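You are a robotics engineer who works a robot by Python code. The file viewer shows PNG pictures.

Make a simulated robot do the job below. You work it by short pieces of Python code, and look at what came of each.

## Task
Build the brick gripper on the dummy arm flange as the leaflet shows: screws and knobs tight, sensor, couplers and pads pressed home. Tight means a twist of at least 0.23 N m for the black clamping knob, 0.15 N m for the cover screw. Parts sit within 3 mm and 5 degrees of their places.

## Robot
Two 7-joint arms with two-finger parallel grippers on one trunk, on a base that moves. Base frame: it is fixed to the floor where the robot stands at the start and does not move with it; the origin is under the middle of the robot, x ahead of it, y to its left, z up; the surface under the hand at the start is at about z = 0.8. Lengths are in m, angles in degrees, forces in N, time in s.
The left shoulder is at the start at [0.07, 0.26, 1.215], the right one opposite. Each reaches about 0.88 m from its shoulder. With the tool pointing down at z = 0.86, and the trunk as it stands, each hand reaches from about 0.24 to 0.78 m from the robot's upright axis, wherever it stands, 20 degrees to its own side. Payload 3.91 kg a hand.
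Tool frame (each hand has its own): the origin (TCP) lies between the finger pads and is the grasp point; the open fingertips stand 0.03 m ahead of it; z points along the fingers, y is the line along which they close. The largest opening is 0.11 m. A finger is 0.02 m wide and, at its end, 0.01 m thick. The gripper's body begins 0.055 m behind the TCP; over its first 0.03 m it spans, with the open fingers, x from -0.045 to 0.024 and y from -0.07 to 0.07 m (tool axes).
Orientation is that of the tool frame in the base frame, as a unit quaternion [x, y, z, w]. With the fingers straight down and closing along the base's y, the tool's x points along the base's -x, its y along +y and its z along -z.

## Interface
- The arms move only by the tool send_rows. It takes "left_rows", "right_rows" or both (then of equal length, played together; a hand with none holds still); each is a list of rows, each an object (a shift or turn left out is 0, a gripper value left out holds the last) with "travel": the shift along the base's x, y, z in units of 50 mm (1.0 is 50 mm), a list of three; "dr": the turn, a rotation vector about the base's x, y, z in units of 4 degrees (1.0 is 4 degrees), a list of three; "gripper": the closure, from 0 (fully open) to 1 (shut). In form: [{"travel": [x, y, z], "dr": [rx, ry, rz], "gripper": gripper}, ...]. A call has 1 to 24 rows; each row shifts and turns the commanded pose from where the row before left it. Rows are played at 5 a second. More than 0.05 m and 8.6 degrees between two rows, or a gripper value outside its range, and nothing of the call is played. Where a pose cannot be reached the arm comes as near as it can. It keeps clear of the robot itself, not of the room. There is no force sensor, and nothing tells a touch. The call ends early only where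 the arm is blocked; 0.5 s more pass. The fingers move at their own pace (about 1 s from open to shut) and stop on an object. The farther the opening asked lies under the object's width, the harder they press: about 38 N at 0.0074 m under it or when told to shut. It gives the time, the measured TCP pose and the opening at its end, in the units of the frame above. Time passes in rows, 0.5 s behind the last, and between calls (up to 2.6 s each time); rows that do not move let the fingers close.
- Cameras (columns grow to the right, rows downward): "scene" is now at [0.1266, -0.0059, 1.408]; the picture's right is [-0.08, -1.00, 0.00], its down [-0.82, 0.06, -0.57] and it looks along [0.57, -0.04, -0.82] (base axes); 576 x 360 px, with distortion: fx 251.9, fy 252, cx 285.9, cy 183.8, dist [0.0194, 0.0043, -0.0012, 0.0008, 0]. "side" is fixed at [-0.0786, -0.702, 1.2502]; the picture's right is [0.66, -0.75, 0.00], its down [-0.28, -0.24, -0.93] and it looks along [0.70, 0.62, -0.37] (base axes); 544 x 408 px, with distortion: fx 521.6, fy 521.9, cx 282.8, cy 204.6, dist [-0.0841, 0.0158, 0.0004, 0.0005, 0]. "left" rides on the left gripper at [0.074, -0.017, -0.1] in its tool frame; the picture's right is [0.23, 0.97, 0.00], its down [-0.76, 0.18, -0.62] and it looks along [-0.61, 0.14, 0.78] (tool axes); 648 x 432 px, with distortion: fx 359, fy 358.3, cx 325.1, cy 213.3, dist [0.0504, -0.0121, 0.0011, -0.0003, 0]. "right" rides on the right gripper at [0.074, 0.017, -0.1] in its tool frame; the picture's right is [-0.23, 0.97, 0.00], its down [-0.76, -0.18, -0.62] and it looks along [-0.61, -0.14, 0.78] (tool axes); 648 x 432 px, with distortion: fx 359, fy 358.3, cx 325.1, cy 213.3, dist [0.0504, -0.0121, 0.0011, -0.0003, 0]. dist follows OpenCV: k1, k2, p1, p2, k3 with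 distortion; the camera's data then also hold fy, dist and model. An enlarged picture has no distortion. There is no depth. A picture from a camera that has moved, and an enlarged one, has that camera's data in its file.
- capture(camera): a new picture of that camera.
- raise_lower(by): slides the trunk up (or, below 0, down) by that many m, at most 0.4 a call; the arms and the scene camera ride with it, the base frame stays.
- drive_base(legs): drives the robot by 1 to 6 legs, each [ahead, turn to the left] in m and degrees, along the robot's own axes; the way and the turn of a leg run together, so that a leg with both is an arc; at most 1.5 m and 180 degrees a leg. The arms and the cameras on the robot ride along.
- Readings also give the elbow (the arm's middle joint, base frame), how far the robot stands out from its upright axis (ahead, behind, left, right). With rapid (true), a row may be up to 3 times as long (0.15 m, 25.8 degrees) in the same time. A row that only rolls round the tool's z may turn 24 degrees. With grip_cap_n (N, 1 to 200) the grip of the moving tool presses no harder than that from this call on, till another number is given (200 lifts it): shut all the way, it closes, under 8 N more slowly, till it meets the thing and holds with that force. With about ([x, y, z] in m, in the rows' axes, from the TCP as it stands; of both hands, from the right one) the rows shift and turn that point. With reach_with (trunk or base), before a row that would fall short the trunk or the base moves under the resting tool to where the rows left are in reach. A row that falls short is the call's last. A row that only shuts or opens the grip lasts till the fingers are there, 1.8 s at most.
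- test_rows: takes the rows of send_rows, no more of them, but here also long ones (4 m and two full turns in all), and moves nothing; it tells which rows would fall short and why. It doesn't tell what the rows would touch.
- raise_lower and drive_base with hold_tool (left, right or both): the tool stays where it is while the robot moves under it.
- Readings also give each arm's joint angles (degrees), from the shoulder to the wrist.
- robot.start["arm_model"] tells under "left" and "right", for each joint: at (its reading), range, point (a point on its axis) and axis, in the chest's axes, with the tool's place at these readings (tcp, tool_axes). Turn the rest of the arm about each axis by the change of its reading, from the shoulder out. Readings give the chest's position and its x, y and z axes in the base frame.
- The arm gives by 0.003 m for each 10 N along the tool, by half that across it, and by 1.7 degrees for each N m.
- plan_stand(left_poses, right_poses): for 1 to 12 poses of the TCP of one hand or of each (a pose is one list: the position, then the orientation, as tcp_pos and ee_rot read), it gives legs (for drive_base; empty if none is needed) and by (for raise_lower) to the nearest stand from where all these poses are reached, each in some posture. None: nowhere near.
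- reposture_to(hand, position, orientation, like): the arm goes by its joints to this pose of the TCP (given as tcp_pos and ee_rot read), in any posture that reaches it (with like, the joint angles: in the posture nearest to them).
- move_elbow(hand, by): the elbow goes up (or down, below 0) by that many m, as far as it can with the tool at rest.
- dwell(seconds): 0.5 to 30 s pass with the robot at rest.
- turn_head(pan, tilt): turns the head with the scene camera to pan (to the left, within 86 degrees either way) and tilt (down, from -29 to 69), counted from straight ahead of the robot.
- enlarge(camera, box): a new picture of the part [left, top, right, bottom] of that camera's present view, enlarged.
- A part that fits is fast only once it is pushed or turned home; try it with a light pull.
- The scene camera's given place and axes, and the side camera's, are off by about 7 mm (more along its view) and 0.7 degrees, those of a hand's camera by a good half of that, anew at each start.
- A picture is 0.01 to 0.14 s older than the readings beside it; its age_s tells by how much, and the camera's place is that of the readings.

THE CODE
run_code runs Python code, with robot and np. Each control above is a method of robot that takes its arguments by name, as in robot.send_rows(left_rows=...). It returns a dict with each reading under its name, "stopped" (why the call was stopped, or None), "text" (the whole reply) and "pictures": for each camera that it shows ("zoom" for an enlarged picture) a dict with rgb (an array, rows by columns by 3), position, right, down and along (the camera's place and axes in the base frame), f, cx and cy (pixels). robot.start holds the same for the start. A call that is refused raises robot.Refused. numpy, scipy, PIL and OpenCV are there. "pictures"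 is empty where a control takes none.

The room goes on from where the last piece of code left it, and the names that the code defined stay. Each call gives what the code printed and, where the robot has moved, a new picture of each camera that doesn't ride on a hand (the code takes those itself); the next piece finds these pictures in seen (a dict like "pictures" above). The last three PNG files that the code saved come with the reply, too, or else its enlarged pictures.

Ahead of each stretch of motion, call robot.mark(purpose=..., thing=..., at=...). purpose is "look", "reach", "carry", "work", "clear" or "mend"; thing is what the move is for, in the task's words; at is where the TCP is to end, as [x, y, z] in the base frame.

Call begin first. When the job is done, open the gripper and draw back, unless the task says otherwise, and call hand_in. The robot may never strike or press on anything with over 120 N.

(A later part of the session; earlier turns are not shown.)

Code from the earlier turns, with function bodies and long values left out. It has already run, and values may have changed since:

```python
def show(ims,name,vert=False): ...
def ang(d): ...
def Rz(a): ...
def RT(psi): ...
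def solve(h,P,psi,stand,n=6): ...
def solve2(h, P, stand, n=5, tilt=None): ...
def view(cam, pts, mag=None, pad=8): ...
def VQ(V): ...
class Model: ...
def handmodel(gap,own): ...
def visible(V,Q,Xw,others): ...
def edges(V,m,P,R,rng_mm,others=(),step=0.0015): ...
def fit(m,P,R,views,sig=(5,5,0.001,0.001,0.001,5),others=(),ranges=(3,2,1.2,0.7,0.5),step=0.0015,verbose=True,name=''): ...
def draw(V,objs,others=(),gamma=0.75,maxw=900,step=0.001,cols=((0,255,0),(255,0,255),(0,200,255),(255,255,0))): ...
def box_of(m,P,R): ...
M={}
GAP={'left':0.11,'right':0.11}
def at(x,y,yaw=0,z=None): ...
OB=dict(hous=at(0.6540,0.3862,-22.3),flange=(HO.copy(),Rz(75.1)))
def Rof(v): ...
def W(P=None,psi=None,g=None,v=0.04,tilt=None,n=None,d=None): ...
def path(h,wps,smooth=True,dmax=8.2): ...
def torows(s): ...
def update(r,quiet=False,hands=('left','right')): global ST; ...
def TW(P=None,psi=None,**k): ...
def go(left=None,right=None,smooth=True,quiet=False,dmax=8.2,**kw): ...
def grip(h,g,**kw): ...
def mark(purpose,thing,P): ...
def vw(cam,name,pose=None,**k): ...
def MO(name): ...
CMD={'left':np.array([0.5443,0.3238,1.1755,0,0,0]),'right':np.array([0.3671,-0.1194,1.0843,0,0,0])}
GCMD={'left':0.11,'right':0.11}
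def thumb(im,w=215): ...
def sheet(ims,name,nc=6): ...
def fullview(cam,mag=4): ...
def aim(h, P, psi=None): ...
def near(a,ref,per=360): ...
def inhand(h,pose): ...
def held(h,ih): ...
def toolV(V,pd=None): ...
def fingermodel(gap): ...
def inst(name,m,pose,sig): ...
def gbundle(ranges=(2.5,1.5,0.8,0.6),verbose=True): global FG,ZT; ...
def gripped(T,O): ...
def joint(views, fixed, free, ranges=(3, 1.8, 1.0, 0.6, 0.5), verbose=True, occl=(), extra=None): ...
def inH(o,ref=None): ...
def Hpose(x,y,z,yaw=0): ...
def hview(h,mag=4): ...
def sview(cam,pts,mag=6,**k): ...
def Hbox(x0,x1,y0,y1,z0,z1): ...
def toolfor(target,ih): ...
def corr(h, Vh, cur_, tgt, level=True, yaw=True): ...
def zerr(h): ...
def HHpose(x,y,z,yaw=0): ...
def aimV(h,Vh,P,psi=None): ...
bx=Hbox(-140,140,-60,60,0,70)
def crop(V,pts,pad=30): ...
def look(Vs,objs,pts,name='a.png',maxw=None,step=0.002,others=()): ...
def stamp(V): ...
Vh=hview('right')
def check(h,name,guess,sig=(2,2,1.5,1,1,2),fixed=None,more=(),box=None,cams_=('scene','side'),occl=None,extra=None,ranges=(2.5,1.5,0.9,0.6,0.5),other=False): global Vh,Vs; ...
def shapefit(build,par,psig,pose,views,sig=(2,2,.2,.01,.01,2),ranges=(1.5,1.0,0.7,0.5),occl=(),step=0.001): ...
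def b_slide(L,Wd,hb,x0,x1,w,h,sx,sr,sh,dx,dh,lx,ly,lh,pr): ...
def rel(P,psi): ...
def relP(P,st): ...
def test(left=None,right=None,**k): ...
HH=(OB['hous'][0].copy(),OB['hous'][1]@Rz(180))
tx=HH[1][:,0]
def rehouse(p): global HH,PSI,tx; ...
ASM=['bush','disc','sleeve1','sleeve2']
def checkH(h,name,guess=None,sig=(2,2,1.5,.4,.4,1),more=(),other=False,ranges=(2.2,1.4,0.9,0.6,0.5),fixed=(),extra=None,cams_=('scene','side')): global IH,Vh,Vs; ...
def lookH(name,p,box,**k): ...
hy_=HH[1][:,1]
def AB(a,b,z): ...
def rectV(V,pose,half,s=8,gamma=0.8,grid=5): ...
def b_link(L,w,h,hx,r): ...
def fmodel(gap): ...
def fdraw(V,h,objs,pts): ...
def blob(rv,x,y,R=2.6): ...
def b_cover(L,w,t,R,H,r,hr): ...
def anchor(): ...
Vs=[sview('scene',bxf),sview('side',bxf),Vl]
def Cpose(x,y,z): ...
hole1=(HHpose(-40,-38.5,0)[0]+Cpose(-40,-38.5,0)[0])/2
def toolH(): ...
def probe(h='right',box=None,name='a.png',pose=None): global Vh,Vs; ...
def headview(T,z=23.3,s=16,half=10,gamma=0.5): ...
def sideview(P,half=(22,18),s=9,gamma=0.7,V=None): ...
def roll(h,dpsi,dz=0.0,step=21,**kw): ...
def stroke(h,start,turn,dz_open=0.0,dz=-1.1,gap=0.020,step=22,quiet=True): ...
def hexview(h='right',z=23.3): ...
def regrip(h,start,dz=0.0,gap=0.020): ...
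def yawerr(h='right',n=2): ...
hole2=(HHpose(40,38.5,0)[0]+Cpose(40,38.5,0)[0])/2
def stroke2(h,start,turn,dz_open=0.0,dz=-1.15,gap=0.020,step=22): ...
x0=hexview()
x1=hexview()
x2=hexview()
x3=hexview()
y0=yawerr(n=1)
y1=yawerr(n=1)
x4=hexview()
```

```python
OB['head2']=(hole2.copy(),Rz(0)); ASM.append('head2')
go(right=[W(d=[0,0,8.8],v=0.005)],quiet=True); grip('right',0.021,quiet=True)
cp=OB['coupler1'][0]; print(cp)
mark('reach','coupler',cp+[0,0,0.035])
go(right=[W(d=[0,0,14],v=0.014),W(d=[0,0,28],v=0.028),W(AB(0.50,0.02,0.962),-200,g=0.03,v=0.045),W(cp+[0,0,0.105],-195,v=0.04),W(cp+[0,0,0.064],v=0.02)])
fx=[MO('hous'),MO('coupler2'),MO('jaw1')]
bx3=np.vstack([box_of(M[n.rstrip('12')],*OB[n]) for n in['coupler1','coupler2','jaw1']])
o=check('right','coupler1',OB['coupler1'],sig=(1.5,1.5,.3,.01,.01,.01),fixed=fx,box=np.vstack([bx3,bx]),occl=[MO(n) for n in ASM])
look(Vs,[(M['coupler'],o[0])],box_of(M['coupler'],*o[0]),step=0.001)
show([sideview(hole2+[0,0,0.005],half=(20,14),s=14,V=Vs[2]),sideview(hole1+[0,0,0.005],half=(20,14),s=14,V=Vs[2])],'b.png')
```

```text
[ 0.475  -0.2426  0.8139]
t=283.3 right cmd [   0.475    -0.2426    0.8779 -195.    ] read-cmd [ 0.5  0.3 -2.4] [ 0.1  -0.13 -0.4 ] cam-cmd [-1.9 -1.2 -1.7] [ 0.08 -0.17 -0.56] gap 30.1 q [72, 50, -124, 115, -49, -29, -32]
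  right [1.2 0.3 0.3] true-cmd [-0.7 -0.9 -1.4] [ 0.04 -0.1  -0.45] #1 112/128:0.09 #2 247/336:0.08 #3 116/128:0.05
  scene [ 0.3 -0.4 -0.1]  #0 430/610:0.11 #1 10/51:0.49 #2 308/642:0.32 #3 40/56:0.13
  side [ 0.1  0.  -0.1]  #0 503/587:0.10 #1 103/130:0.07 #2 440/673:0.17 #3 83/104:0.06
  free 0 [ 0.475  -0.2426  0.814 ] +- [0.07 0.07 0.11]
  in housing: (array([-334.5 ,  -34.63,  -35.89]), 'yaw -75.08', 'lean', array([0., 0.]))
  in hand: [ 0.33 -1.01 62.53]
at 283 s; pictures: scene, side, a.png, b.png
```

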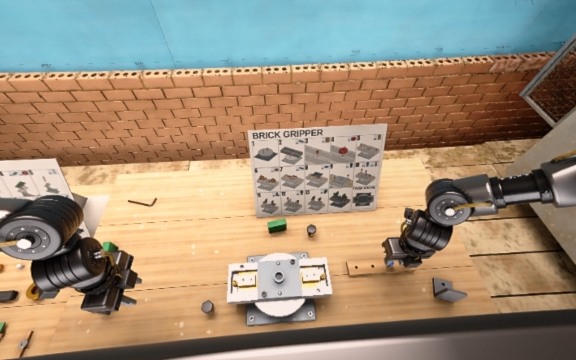

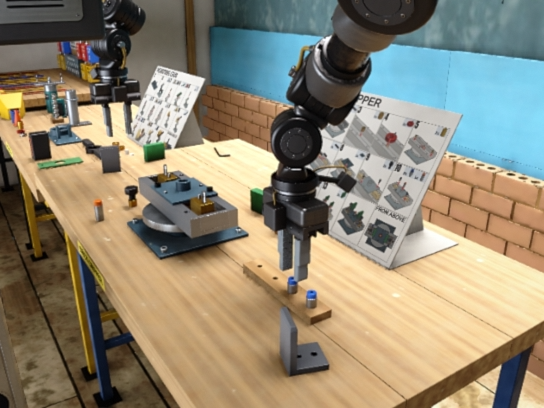

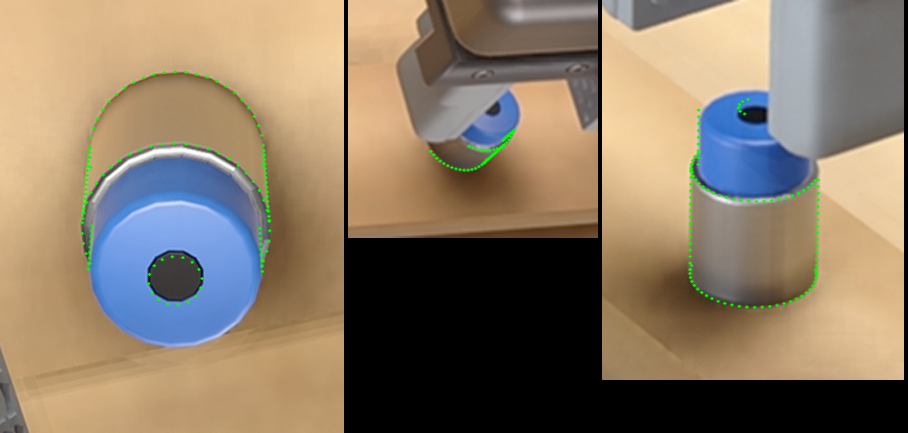

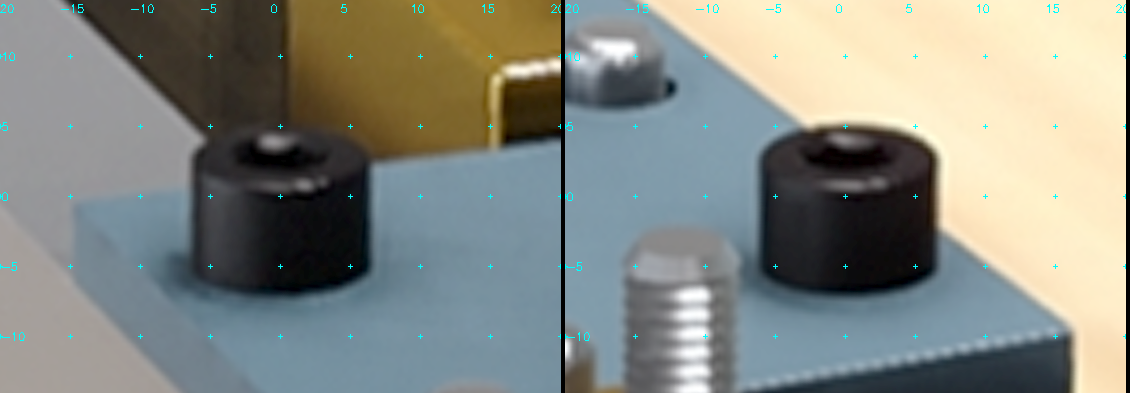

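```python
M['coupler']=Model().C(0,0,8.4,0,16,'bs').C(0,0,7.5,16,24,'s').O(0,0,24.1,2.4).O(0,0,15.8,8.3)
p_=o[0]; P,_=aimV('right',Vh,p_[0]+[0,0,0.036])
go(right=[W(P,v=0.012)]); grip('right',0.0)
IH=(np.array([0,0,0.036]),RT(-195).T)
tg=HHpose(100,-38.5,36+22+36)[0]+[0.0005,0,0.001]
wps=[W(d=[0,0,22],v=0.008),W(d=[0,10,105],v=0.035),W(AB(0.545,0.2,0.985),v=0.045),W(tg+[0,0,0.03],v=0.035),W(tg,v=0.014)]
test(right=[TW(w['P'],w['psi'],d=w['d']) for w in wps]+[TW(d=[0,0,-35])])
mark('carry','coupler',tg-[0,0,0.022])
go(right=wps)
p=checkH('right','coupler1',sig=(1.5,1.5,0.8,.3,.3,.01),fixed=['cover','slide1'])
lookH('coupler1',p,Hbox(80,120,-55,-20,30,85),step=0.001)
```

```text
t=284.6 right cmd [   0.4757   -0.2417    0.8514 -195.    ] read-cmd [ 2.2 -1.2 -2.1] [ 0.08 -0.24 -0.4 ] cam-cmd [1.2 0.4 0.1] [ 0.16 -0.12 -0.5 ] gap 30.1 q [69, 48, -124, 110, -44, -29, -35]
t=285.4 right cmd [   0.4757   -0.2417    0.8514 -195.    ] read-cmd [ 1.7 -1.6 -2.2] [ 0.1  -0.13 -0.4 ] cam-cmd [ 0.8  0.  -0.1] [ 0.16 -0.09 -0.5 ] gap 15.3 q [69, 48, -124, 110, -44, -29, -35]
every row is in reach
t=290.3 right cmd [   0.5911    0.1762    0.9449 -195.    ] read-cmd [ 1.4 -0.4 -2.1] [ 0.08 -0.24 -0.4 ] cam-cmd [ 0.1  0.5 -1.5] [ 0.15 -0.13 -0.42] gap 15.3 q [78, -19, -114, 88, -69, -11, 18]
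  right [ 0.5 -0.4  0.3] true-cmd [ 0.6  0.1 -1.2] [ 0.14 -0.18 -0.37] #0 27/34:0.15 #1 228/242:0.07 #2 84/114:0.26 #3 64/64:0.08 #4 199/200:0.04
  scene [-0.2 -0.2  1.3]  #0 69/215:0.43 #1 194/322:0.14 #2 235/394:0.24 #3 7/18:0.20 #4 430/577:0.10
  side [-0.1 -0.2  0.1]  #0 106/169:0.25 #1 225/310:0.15 #2 152/256:0.23 #3 44/49:0.07 #4 527/587:0.11
  free 0 [0.5918 0.1764 0.9076] +- [0.08 0.1  0.1 ]
>> coupler1 in housing: (array([100.32, -39.69,  57.76]), 'yaw -75.56', 'lean', array([-0.11,  0.25])) in hand: [ 0.03  0.05 36.1 ]
at 290 s; pictures: scene, side, a.png
```

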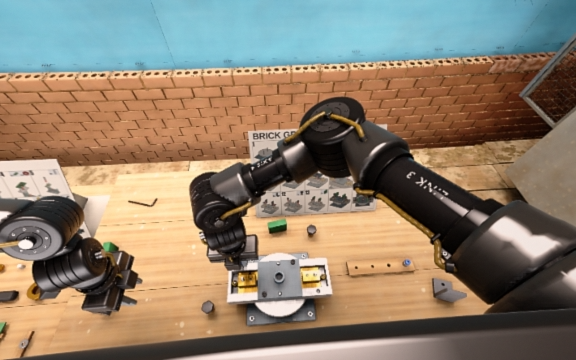

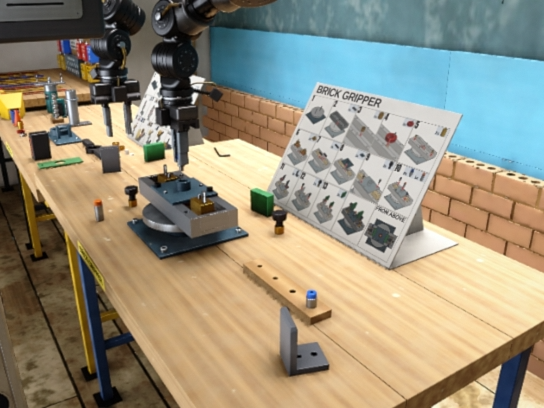

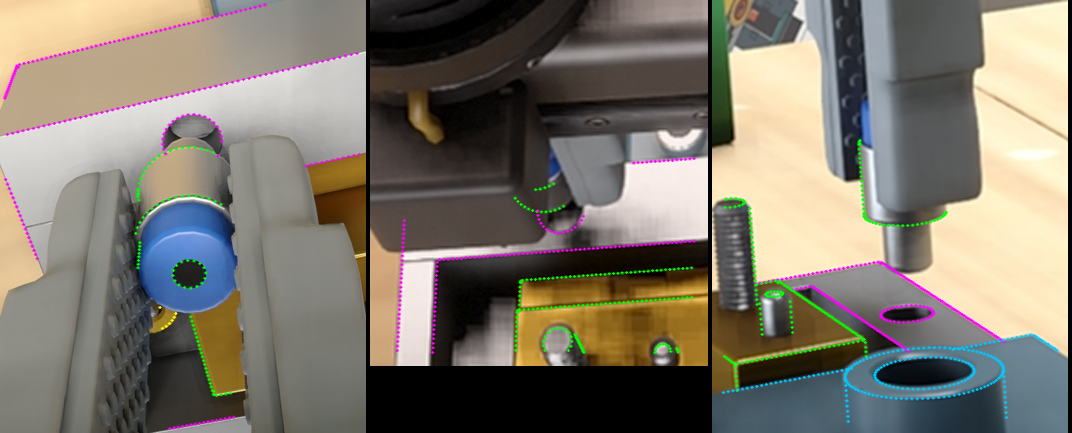

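```python
anchor()
def tgtH(x,y,z,p): return (HHpose(x,y,z)[0],p[1])
k=corr('right',Vh,p,tgtH(100,-38.5,49.5,p),level=False,yaw=False)
go(right=[W(**k,v=0.004),W(d=[0,0,-5],v=0.0025)])
p=checkH('right','coupler1',sig=(1.5,1.5,1.5,.3,.3,.01),fixed=['cover','slide1'])
lookH('coupler1',p,Hbox(80,120,-55,-20,30,75),step=0.001)
```

```text
t=292.0 right cmd [   0.5899    0.1762    0.9317 -195.    ] read-cmd [ 0.2  0.6 -1.9] [ 0.2  -0.26 -0.4 ] cam-cmd [-1.1 -0.4 -1.2] [ 0.03 -0.28 -0.5 ] gap 15.3 q [76, -19, -116, 87, -68, -12, 17]
  right [1.3 0.5 0.1] true-cmd [ 0.2  0.  -1.1] [ 0.11 -0.24 -0.39] #0 31/36:0.10 #1 196/210:0.06 #2 112/148:0.24 #3 49/49:0.10 #4 189/189:0.04
  scene [-0.1 -0.3  1.2]  #0 64/214:0.46 #1 196/316:0.15 #2 215/394:0.24 #4 406/556:0.09
  side [-0.1 -0.2  0.1]  #0 87/169:0.29 #1 233/310:0.16 #2 137/256:0.28 #3 35/46:0.13 #4 499/577:0.11
  free 0 [0.5902 0.1762 0.8945] +- [0.1  0.11 0.13]
>> coupler1 in housing: (array([ 99.7 , -38.18,  44.65]), 'yaw -75.69', 'lean', array([0.03, 0.57])) in hand: [ 0.04  0.12 36.05]
at 292 s; pictures: scene, side, a.png
```

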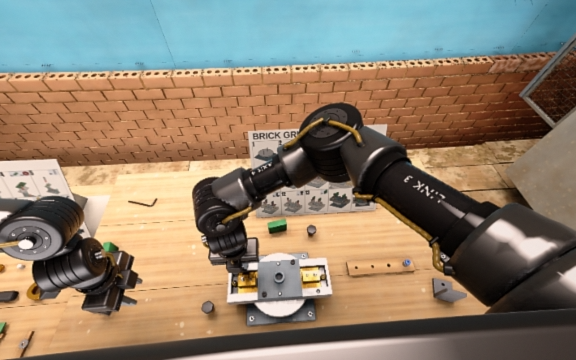

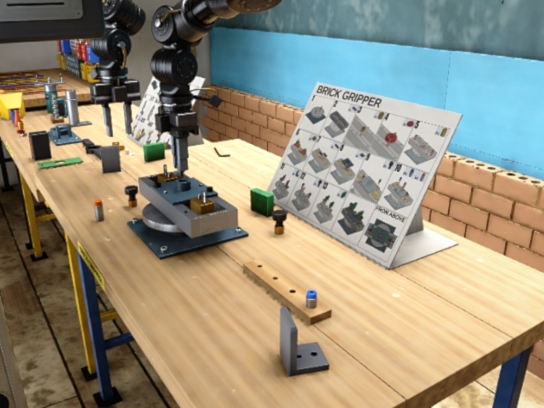

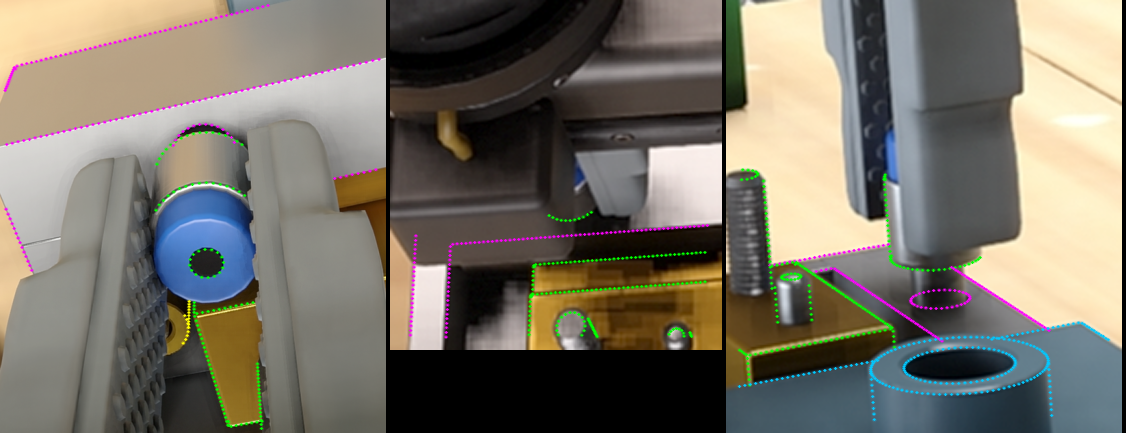

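```python
anchor()
mark('work','coupler',CMD['right'][:3]-[0,0,0.0086])
go(right=[W(d=np.r_[0,0,-12.6]+tx*0.2-hy_*0.2,v=0.003)])
p=checkH('right','coupler1',sig=(1.5,1.5,2,.3,.3,.01),fixed=['cover','slide1'])
lookH('coupler1',p,Hbox(80,120,-55,-20,30,75),step=0.001)
```

```text
t=293.5 right cmd [   0.5901    0.1764    0.9191 -195.    ] read-cmd [ 1.8 -0.3  2.5] [ 0.08 -0.24 -0.4 ] cam-cmd [-0.1  0.5  3. ] [ 0.02 -0.26 -0.47] gap 15.3 q [75, -19, -116, 85, -68, -12, 16]
  right [ 0.4 -0.4 -0. ] true-cmd [0.3 0.1 3. ] [ 0.09 -0.22 -0.38] #0 34/39:0.12 #1 171/178:0.07 #2 101/147:0.22 #3 63/64:0.08 #4 163/163:0.06
  scene [-0.1 -0.2  1.2]  #0 65/214:0.44 #1 197/317:0.15 #2 209/394:0.26 #4 391/551:0.10
  side [-0.1 -0.2  0.1]  #0 94/169:0.28 #1 232/310:0.17 #2 144/256:0.25 #3 26/48:0.19 #4 486/550:0.10
  free 0 [0.5907 0.1764 0.8861] +- [0.09 0.1  0.14]
>> coupler1 in housing: (array([100.09, -38.61,  36.23]), 'yaw -75.80', 'lean', array([0.05, 0.68])) in hand: [ 0.11  0.09 35.99]
at 294 s; pictures: scene, side, a.png
```

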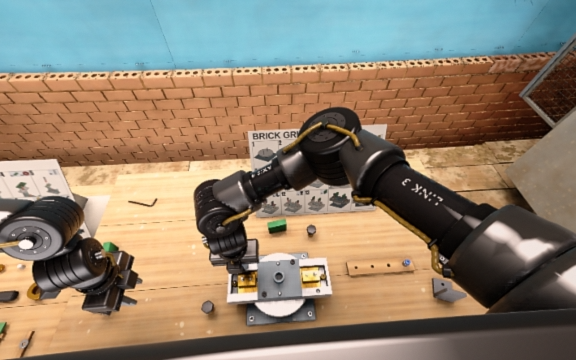

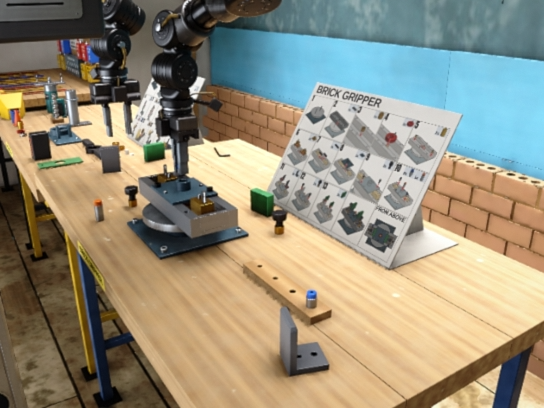

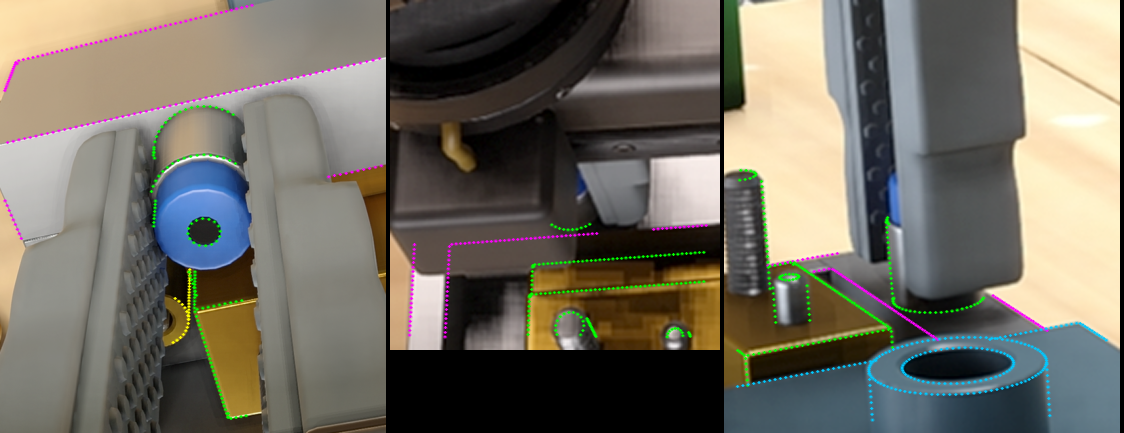

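```python
anchor()
go(right=[W(d=[0,0,-4],v=0.002)])
p=checkH('right','coupler1',sig=(1.5,1.5,2,.3,.3,.01),fixed=['cover','slide1']); anchor()
a_=sideview(HHpose(100,-38.5,42)[0],half=(16,12),s=14,V=Vs[2])
defl=(toolV(Vh)[0][2]-CMD['right'][2])*1e3+1.15; print('deflection',defl)
go(right=[W(d=[0,0,defl+1.8],v=0.003)])
p=checkH('right','coupler1',sig=(1.5,1.5,2,.3,.3,.01),fixed=['cover','slide1']); anchor()
show([a_,sideview(HHpose(100,-38.5,42)[0],half=(16,12),s=14,V=Vs[2])],'a.png')
```

```text
t=294.5 right cmd [   0.5901    0.1764    0.9151 -195.    ] read-cmd [ 1.8 -0.3  6.5] [ 0.07 -0.36 -0.4 ] cam-cmd [-0.1  0.5  7.1] [ 0.   -0.31 -0.46] gap 15.3 q [75, -19, -116, 85, -68, -12, 16]
  right [ 0.4 -0.4  0. ] true-cmd [0.3 0.1 7.1] [ 0.08 -0.28 -0.37] #0 35/39:0.13 #1 169/178:0.05 #2 116/148:0.23 #3 62/64:0.07 #4 163/163:0.05
  scene [-0.2 -0.2  1.2]  #0 63/214:0.48 #1 194/317:0.15 #2 204/394:0.28 #4 389/551:0.11
  side [-0.1 -0.2  0.1]  #0 101/169:0.25 #1 233/310:0.17 #2 146/256:0.24 #3 26/48:0.20 #4 492/551:0.10
  free 0 [0.5907 0.1764 0.8861] +- [0.09 0.1  0.14]
>> coupler1 in housing: (array([100.09, -38.63,  36.24]), 'yaw -75.87', 'lean', array([0.07, 0.81])) in hand: [ 0.09  0.09 36.05]
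deflection 8.222432829101527
t=295.8 right cmd [   0.5901    0.1764    0.9251 -195.    ] read-cmd [ 1.9 -0.3 -3.5] [ 0.05 -0.47 -0.4 ] cam-cmd [-0.1  0.5 -2.9] [ 0.02 -0.22 -0.46] gap 15.3 q [76, -19, -117, 86, -67, -12, 17]
  right [ 0.4 -0.4  0. ] true-cmd [ 0.3  0.1 -2.9] [ 0.1  -0.28 -0.38] #0 34/39:0.13 #1 170/178:0.07 #2 102/147:0.22 #3 61/64:0.07 #4 163/163:0.03
  scene [-0.2 -0.2  1.2]  #0 64/214:0.46 #1 196/316:0.14 #2 222/394:0.21 #4 397/551:0.09
  side [-0.1 -0.2  0.1]  #0 108/169:0.25 #1 231/310:0.17 #2 149/256:0.23 #3 24/48:0.23 #4 501/552:0.10
  free 0 [0.5907 0.1764 0.8862] +- [0.1  0.1  0.14]
>> coupler1 in housing: (array([100.03, -38.65,  36.31]), 'yaw -75.99', 'lean', array([0.07, 0.78])) in hand: [ 0.1   0.08 36.01]
at 296 s; pictures: scene, side, a.png
```

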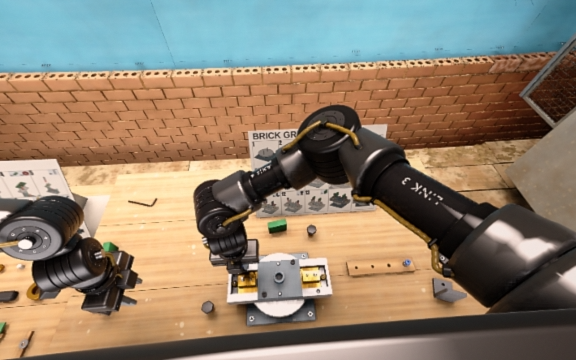

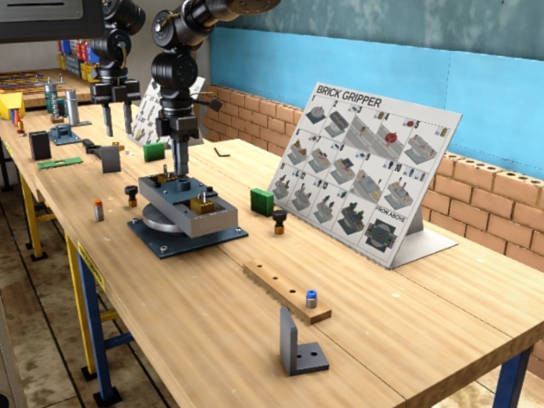

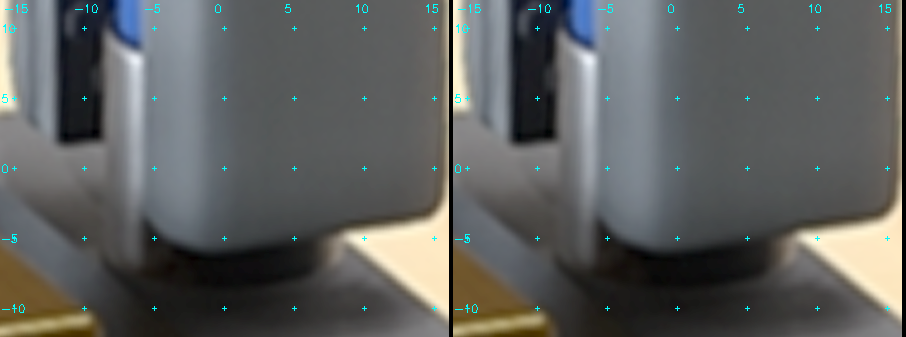

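```python
OB['coupler1']=p; ASM.append('coupler1')
go(right=[W(d=[0,0,-1.7],n=1),W(g=0.027,n=1)],smooth=False,quiet=True)
cp=OB['coupler2'][0]; sn=OB['sensor'][0]; CMD['left'][2]+=0.002
wr=[W(d=[0,0,14],v=0.014),W(d=[0,0,30],v=0.028),W(AB(0.53,0.0,0.965),g=0.03,v=0.047),W(cp+[0,0,0.105],-195,v=0.04),W(cp+[0,0,0.065],v=0.02)]
wl=[W(n=5),W(sn+[0.01,0.02,0.125],v=0.035),W(sn+[0,0,0.086],v=0.02)]
test(left=[TW(w['P'],w['psi'],d=w['d']) for w in wl]+[TW(d=[0,0,-34]),TW(d=[5,-5,100]),TW(HHpose(0,0,135)[0])],right=[TW(w['P'],w['psi'],d=w['d']) for w in wr])
```

```text
every row is in reach
at 297 s; pictures: scene, side
```

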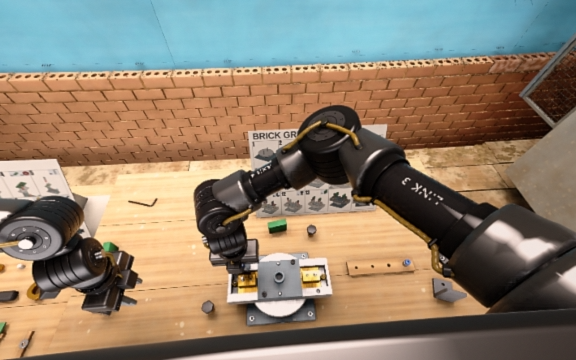

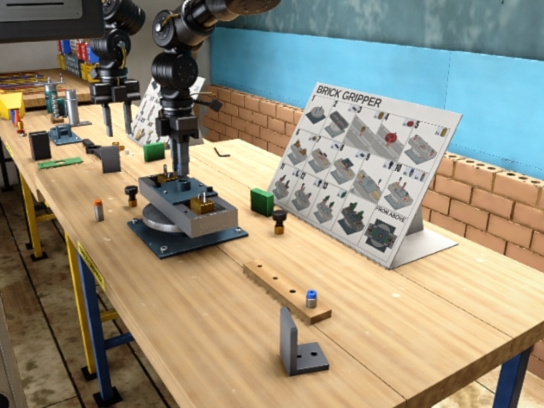

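```python
mark('reach','coupler',cp+[0,0,0.036])
go(left=wl,right=wr)
fx=[MO('hous'),MO('jaw1')]
o=check('right','coupler2',OB['coupler2'],sig=(1.5,1.5,.3,.01,.01,.01),fixed=fx,box=np.vstack([bx3,bx]),occl=[MO(n) for n in ASM])
look(Vs,[(M['coupler'],o[0])],box_of(M['coupler'],*o[0]),step=0.001)
show([sideview(HHpose(100,-38.5,48)[0],half=(20,18),s=12,V=Vs[2])],'b.png')
```

```text
t=301.0 left cmd [   0.4355    0.2723    0.8861 -105.    ] read-cmd [ 1.2 -1.4  1. ] [ 0.32 -0.04  0.05] cam-cmd [ 1.6 -0.9  1.4] [ 0.28 -0.1   0.13] gap 36.0 q [64, -3, -140, 132, -72, -50, 138]
t=301.0 right cmd [   0.4621   -0.291     0.879  -195.    ] read-cmd [ 1.2 -1.4 -0.8] [ 0.   0.  -0.4] cam-cmd [-1.2  0.5 -1.8] [ 0.08 -0.06 -0.42] gap 29.5 q [72, 57, -123, 112, -47, -26, -42]
  right [ 0.1 -1.1  0.7] true-cmd [-1.1 -0.6 -1. ] [ 0.03  0.02 -0.39] #1 268/360:0.07 #2 120/126:0.06
  scene [ 0.2 -0.5 -0.4]  #0 307/588:0.15 #1 335/642:0.22 #2 38/55:0.13
  side [ 0.1 -0.  -0. ]  #0 506/556:0.11 #1 421/673:0.16 #2 96/106:0.09
  free 0 [ 0.462  -0.2911  0.8142] +- [0.09 0.1  0.12]
  in housing: (array([-384.86,  -33.9 ,  -35.73]), 'yaw -75.18', 'lean', array([-0.,  0.]))
  in hand: [ 0.87 -0.69 63.77]
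at 301 s; pictures: scene, side, a.png, b.png
```

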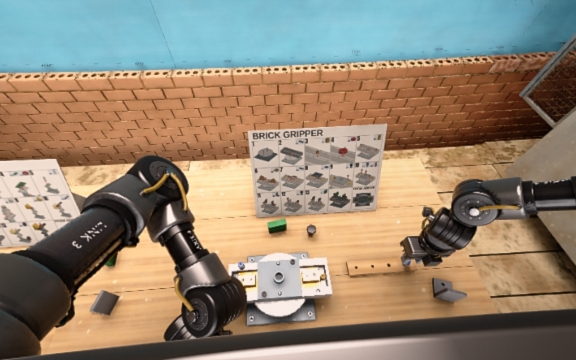

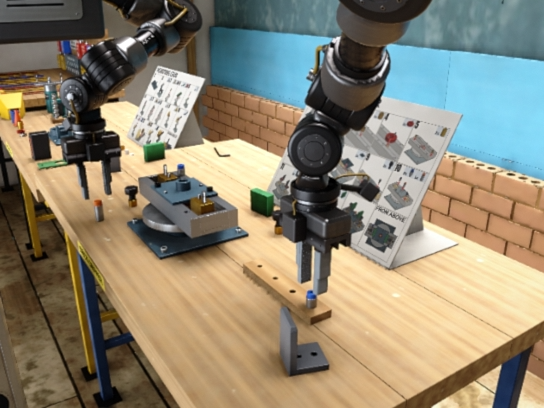

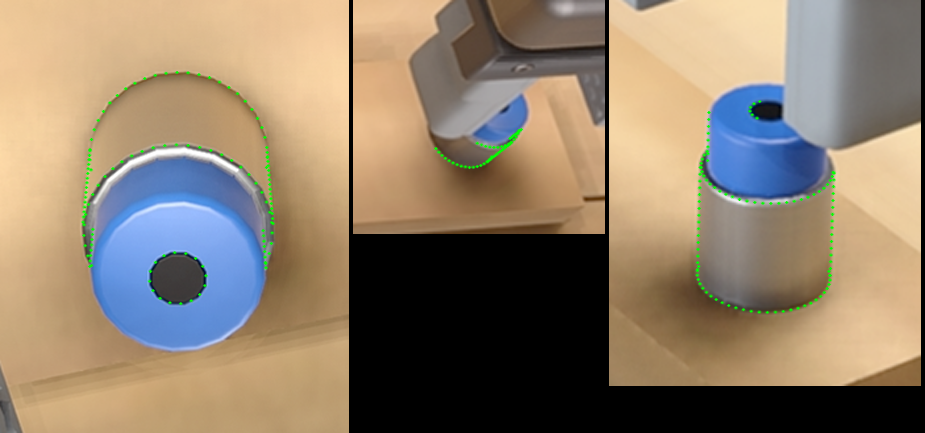

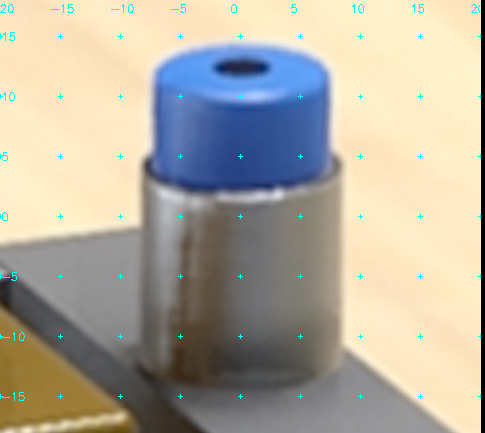

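```python
p_=o[0]; P,_=aimV('right',Vh,p_[0]+[0,0,0.036])
go(right=[W(P,v=0.012)]); grip('right',0.0)
IH=(np.array([0,0,0.036]),RT(-195).T)
tg=HHpose(-100,38.5,36+19+36)[0]+[0.0002,0,0.001]
wps=[W(d=[0,0,22],v=0.008),W(d=[0,15,80],v=0.035),W(tg+[0,0,0.022],v=0.04),W(tg,v=0.014)]
test(right=[TW(w['P'],w['psi'],d=w['d']) for w in wps]+[TW(d=[0,0,-30])])
mark('carry','coupler',tg-[0,0,0.02])
go(right=wps)
p=checkH('right','coupler2',sig=(1.5,1.5,0.8,.3,.3,.01),fixed=['cover','slide2'])
lookH('coupler2',p,Hbox(-120,-80,20,55,30,85),step=0.001)
```

```text
t=302.3 right cmd [   0.4631   -0.2905    0.8512 -195.    ] read-cmd [ 1.1 -0.1 -1.8] [ 0.   0.  -0.4] cam-cmd [-1.5 -0.  -1. ] [ 0.13 -0.02 -0.5 ] gap 29.5 q [68, 55, -122, 108, -43, -26, -44]
t=303.1 right cmd [   0.4631   -0.2905    0.8512 -195.    ] read-cmd [ 1.3 -0.2 -2. ] [ 0.   0.  -0.4] cam-cmd [-1.4 -0.1 -1.2] [ 0.14 -0.02 -0.5 ] gap 15.6 q [68, 55, -122, 108, -43, -26, -44]
every row is in reach
t=306.9 right cmd [   0.4651    0.0028    0.9419 -195.    ] read-cmd [-0.7  0.7 -2.2] [ 0.   0.  -0.4] cam-cmd [-1.6  0.1 -1.6] [ 0.11  0.01 -0.48] gap 15.6 q [77, 3, -124, 129, -70, -32, 35]
  right [ 0.5 -0.2  0.6] true-cmd [-1.1 -0.1 -1. ] [ 0.11  0.17 -0.49] #0 57/67:0.10 #1 171/201:0.11 #2 325/416:0.10 #3 59/62:0.12 #4 103/116:0.06
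  scene [-0.3 -0.5  1.3]  #0 74/225:0.41 #1 175/294:0.22 #4 168/362:0.08
  side [-0.1 -0.2  0. ]  #0 100/169:0.26 #1 190/210:0.08 #2 191/262:0.12 #3 35/42:0.09 #4 432/520:0.09
  free 0 [0.4637 0.0029 0.9054] +- [0.08 0.09 0.13]
>> coupler2 in housing: (array([-100.15,   39.35,   55.3 ]), 'yaw -75.54', 'lean', array([-0.38, -0.05])) in hand: [-0.25 -0.03 35.52]
at 307 s; pictures: scene, side, a.png
```

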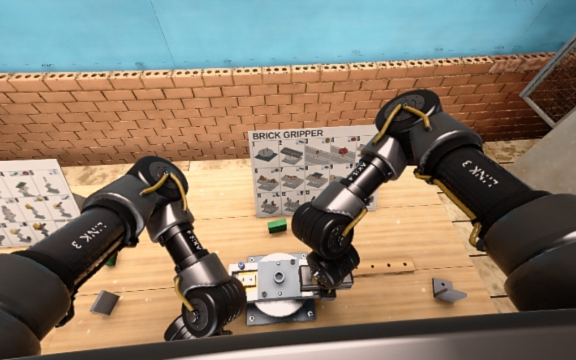

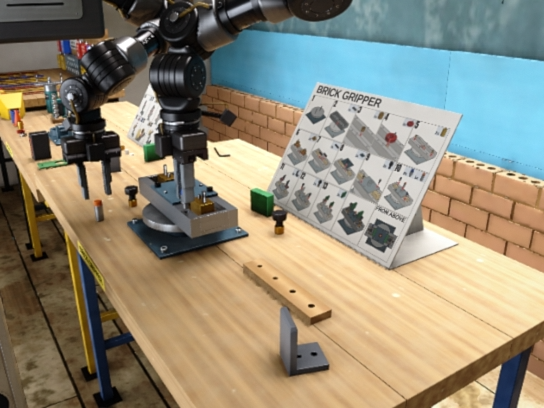

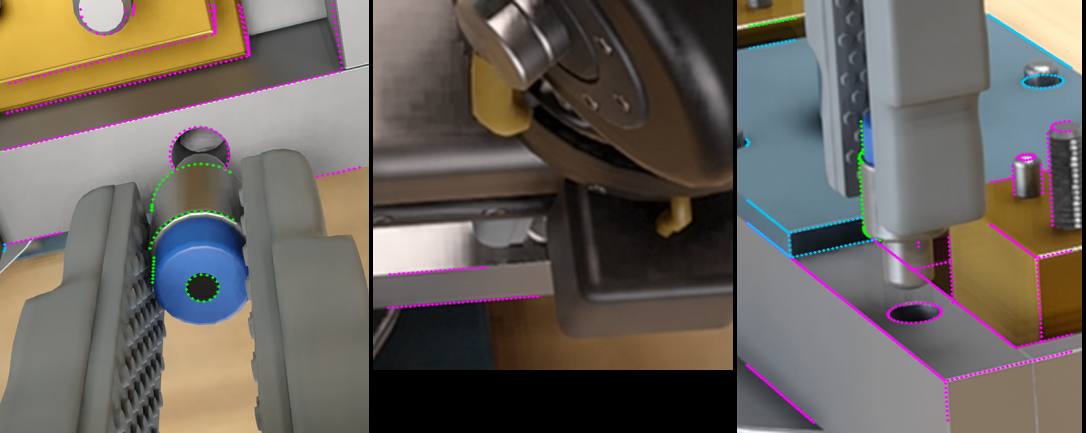

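```python
import inspect
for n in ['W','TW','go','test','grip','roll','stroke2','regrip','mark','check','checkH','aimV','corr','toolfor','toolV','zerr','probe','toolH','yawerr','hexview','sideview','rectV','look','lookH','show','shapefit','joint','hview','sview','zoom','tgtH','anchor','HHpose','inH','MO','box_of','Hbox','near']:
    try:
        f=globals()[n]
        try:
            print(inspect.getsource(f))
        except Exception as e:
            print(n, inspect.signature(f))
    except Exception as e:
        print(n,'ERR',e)
print(CMD,GCMD,GAP)
print(ASM)
print({k:np.round(v,4) for k,v in OB.items()})
print(M.keys())
print(p, inH(p,HH))
```

```text
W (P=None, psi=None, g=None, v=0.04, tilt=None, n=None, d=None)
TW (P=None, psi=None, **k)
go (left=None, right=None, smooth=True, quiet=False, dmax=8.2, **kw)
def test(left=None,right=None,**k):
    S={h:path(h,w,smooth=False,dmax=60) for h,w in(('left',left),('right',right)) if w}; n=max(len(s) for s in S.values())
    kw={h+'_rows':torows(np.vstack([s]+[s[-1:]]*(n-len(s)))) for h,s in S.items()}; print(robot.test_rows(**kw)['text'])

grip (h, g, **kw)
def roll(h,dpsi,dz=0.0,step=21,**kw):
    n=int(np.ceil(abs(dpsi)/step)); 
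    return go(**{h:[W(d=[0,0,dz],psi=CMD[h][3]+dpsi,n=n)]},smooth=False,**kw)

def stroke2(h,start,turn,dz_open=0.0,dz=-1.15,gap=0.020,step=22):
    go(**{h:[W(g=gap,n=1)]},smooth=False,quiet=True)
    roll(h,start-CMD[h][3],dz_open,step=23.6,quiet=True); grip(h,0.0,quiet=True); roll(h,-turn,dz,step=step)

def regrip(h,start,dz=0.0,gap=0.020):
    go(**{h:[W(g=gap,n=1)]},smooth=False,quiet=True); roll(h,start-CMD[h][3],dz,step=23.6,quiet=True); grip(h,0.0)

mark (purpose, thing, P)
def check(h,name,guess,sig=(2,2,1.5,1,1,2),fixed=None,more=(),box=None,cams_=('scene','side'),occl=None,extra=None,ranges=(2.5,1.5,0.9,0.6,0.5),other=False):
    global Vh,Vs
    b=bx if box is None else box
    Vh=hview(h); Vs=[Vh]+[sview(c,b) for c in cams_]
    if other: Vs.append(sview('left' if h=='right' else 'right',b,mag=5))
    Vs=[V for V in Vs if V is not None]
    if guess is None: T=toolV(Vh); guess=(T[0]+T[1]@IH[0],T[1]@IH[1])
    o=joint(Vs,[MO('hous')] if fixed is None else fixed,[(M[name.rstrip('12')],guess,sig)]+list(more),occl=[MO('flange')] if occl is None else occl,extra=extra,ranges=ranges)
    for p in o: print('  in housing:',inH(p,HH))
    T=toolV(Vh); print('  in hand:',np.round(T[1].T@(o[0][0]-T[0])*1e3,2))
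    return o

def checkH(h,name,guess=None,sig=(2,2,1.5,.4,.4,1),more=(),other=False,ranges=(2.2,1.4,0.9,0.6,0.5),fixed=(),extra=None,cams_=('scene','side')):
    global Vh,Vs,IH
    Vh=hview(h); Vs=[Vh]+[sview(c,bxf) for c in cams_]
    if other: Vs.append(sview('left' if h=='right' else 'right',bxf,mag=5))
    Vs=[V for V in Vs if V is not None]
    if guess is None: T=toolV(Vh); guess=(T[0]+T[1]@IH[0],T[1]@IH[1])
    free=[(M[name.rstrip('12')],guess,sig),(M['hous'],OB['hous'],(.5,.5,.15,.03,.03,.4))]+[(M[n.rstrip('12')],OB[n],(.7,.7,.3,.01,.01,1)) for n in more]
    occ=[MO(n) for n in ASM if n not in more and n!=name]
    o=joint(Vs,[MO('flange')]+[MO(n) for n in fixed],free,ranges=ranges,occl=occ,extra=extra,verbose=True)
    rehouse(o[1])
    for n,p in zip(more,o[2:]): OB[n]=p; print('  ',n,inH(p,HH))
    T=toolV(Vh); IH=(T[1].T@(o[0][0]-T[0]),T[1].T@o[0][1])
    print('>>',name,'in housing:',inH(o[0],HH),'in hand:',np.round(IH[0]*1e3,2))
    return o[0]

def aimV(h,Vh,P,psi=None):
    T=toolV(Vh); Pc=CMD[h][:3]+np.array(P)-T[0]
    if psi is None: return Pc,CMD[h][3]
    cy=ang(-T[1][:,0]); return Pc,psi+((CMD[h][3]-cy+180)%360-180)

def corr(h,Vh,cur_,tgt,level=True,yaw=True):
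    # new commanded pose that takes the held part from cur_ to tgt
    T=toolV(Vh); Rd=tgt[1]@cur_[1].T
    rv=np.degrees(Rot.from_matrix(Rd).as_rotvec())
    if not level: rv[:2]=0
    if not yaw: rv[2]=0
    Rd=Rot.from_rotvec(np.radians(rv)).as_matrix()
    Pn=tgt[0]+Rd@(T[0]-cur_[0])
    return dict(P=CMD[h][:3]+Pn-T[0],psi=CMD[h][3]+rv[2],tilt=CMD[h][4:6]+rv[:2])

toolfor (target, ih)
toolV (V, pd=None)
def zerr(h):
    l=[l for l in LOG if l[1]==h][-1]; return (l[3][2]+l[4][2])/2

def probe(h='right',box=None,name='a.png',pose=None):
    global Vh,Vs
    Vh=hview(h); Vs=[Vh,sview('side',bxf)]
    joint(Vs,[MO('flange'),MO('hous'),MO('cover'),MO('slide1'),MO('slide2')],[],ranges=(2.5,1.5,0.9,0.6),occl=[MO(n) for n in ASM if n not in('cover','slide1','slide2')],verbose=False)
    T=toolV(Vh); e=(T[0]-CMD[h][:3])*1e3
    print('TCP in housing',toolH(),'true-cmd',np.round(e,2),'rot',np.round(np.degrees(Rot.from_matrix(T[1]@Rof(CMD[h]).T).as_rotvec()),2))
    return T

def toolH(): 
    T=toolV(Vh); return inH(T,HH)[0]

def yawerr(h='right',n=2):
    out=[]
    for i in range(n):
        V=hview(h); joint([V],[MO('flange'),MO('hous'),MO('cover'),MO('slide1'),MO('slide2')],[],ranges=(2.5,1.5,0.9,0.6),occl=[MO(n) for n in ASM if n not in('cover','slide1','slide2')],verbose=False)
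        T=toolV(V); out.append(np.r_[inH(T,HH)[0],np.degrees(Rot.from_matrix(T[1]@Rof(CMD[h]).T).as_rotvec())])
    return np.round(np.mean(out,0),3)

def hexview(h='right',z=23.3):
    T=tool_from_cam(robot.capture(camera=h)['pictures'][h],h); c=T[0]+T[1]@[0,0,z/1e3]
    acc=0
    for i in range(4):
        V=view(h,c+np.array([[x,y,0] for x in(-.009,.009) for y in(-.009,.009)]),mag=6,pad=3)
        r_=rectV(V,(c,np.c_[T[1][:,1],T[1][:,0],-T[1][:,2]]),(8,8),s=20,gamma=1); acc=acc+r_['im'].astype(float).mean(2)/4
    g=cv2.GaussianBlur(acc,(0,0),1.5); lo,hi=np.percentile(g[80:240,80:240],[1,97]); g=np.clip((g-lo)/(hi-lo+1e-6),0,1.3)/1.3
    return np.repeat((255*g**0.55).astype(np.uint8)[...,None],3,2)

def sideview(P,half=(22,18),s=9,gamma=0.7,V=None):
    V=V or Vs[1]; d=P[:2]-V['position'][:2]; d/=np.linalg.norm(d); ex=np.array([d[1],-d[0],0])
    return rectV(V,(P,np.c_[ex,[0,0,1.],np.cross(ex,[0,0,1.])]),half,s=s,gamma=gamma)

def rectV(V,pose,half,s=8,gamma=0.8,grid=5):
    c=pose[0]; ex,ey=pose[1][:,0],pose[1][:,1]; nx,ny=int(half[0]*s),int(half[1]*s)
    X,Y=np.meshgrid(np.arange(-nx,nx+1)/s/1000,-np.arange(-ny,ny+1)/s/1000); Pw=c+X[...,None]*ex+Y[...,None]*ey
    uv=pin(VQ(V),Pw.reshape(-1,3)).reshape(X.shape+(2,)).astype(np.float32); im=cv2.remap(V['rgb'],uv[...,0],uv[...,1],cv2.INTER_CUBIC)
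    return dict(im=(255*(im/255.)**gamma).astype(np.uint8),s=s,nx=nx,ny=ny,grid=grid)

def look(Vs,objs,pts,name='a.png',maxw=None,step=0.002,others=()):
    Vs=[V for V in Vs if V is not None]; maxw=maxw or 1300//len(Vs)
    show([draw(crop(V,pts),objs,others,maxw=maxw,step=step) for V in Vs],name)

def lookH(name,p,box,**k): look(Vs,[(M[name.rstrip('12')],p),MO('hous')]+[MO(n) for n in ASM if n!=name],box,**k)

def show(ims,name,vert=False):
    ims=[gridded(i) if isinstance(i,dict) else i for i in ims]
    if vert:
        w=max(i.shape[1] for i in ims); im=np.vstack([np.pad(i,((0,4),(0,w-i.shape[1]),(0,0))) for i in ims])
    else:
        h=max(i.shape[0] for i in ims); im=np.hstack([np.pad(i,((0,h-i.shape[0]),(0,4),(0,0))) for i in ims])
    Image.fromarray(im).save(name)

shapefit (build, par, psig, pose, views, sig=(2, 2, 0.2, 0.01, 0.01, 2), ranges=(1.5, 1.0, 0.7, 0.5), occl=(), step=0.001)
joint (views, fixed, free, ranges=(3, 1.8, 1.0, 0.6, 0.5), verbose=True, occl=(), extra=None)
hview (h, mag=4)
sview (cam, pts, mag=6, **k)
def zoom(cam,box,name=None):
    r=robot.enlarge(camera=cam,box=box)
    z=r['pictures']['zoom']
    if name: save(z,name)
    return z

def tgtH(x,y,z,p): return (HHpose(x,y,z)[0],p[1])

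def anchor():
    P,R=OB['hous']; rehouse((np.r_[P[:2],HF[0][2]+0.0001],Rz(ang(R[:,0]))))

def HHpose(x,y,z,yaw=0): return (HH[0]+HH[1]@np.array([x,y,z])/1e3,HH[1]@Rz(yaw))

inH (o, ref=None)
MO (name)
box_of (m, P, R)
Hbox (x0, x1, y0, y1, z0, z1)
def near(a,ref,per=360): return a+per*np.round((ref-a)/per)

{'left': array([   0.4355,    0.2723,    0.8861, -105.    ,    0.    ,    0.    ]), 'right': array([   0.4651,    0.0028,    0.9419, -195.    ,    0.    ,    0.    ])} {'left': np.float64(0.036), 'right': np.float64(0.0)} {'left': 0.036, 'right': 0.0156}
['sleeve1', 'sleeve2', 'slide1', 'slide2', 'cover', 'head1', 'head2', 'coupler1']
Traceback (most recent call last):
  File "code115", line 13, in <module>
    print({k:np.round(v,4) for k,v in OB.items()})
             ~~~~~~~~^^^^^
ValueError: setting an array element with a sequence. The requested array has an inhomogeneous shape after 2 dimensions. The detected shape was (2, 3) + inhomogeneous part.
at 307 s; pictures: none, as the robot has not moved
```

```python
for k,v in OB.items():
    try: print(k,np.round(v[0],4),round(ang(v[1][:,0]),1))
    except Exception as e: print(k,'?',e)
print(M.keys())
p=checkH('right','coupler2',sig=(2,2,1.5,.4,.4,0.01))
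anchor()
lookH('coupler2',p,Hbox(-125,-75,15,60,30,90))
print(toolH())
```

```text
hous [0.5275 0.0895 0.85  ] -104.9
flange [0.5274 0.0901 0.8498] 75.1
bush [0.5275 0.0895 0.8574] 0.2
sleeve1 [ 0.4968 -0.0271  0.8582] 75.0
sleeve2 [0.5582 0.2055 0.858 ] 75.0
disc [0.5273 0.0897 0.8576] -105.1
slide1 [0.5468 0.1623 0.8581] -105.0
slide2 [0.5075 0.0161 0.8583] 74.8
link1 [0.5393 0.0612 0.8704] -103.8
link2 [0.5155 0.1177 0.8704] -105.8
cover [0.5273 0.0893 0.8863] 75.0
screw1 [ 0.5009 -0.146   0.8132] -0.0
screw2 [ 0.488  -0.1944  0.8132] -0.0
coupler1 [0.5907 0.1761 0.8863] -0.9
coupler2 [ 0.4621 -0.291   0.814 ] 0.0
sensor [0.4355 0.2723 0.8001] 0.0
jaw1 [ 0.344  -0.3406  0.8001] -33.7
jaw2 [0.633  0.5444 0.8   ] 61.6
pad1 [0.703  0.04   0.8001] -5.9
pad2 [0.7837 0.5537 0.8001] 82.7
knob1 [ 0.6496 -0.0587  0.8003] 19.9
knob2 [0.5328 0.2908 0.8001] 10.5
head1 [0.554  0.0409 0.892 ] -0.1
head2 [0.5005 0.1382 0.892 ] -0.0
dict_keys(['hous', 'flange', 'bush', 'sleeve', 'disc', 'slide', 'link', 'cover', 'screw', 'coupler', 'sensor', 'jaw', 'pad', 'knob', 'head'])
  right [ 0.6 -0.3  1.1] true-cmd [-0.9 -0.2 -0.5] [ 0.08  0.09 -0.44] #0 55/66:0.10 #1 56/59:0.08 #2 103/117:0.05
  scene [-0.3 -0.3  0.9]  #0 62/224:0.53 #2 168/362:0.07
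  side [-0.2 -0.1 -0. ]  #0 115/169:0.14 #1 35/43:0.09 #2 456/520:0.10
  free 0 [0.4636 0.003  0.9053] +- [0.12 0.16 0.15]
>> coupler2 in housing: (array([-99.9 ,  39.47,  55.3 ]), 'yaw -75.56', 'lean', array([-0.64, -0.04])) in hand: [-0.64 -0.22 36.08]
[-100.14   38.77   91.53]
at 307 s; pictures: a.png
```

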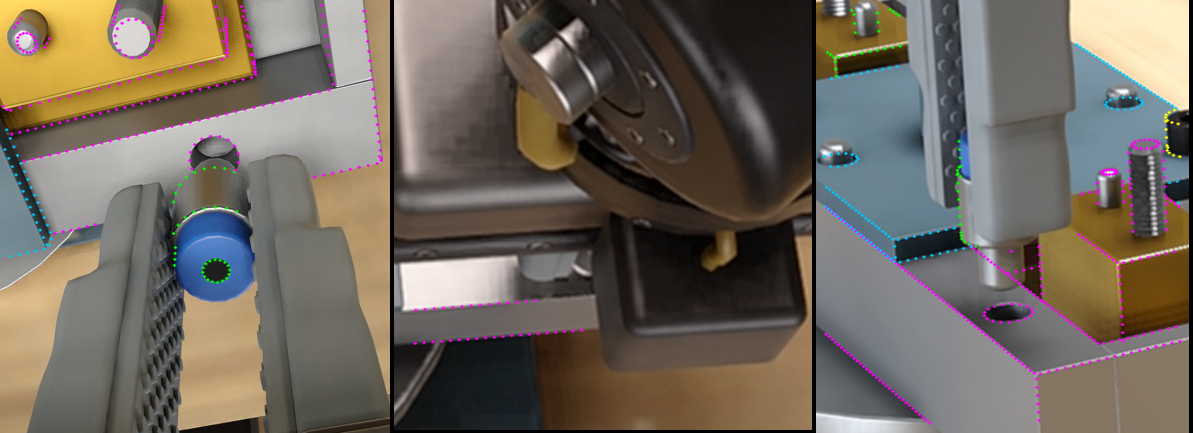

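```python
k=corr('right',Vh,p,tgtH(-100,38.6,49.5,p),level=False,yaw=False)
mark('carry','coupler',k['P']+[0,0,-0.005])
go(right=[W(**k,v=0.004),W(d=[0,0,-5],v=0.0025)])
p=checkH('right','coupler2',sig=(2,2,1.5,.4,.4,0.01)); anchor()
lookH('coupler2',p,Hbox(-125,-75,15,60,25,85))
print(toolH(), zerr('right'))
```

```text
t=308.3 right cmd [   0.4659    0.0025    0.9309 -195.    ] read-cmd [-0.3 -0.1  0.2] [ 0.13  0.1  -0.4 ] cam-cmd [-0.5  0.  -0.4] [ 0.28  0.05 -0.53] gap 15.6 q [76, 3, -125, 127, -69, -32, 33]
  right [-0.4 -0.3  0.7] true-cmd [-0.9 -0.3  0.3] [ 0.17  0.12 -0.49] #0 51/58:0.10 #1 62/64:0.10 #2 91/107:0.06
  scene [-0.4 -0.2  0.9]  #0 55/224:0.51 #2 165/361:0.07
  side [-0.1 -0.1 -0.1]  #0 117/169:0.18 #1 33/44:0.09 #2 427/510:0.10
  free 0 [0.4647 0.0025 0.8958] +- [0.12 0.16 0.16]
>> coupler2 in housing: (array([-100.42,   38.08,   45.81]), 'yaw -75.63', 'lean', array([-0.86, -0.08])) in hand: [-0.27 -0.17 35.44]
[-100.67   37.71   81.36] -0.13149437612491877
at 308 s; pictures: scene, side, a.png
```

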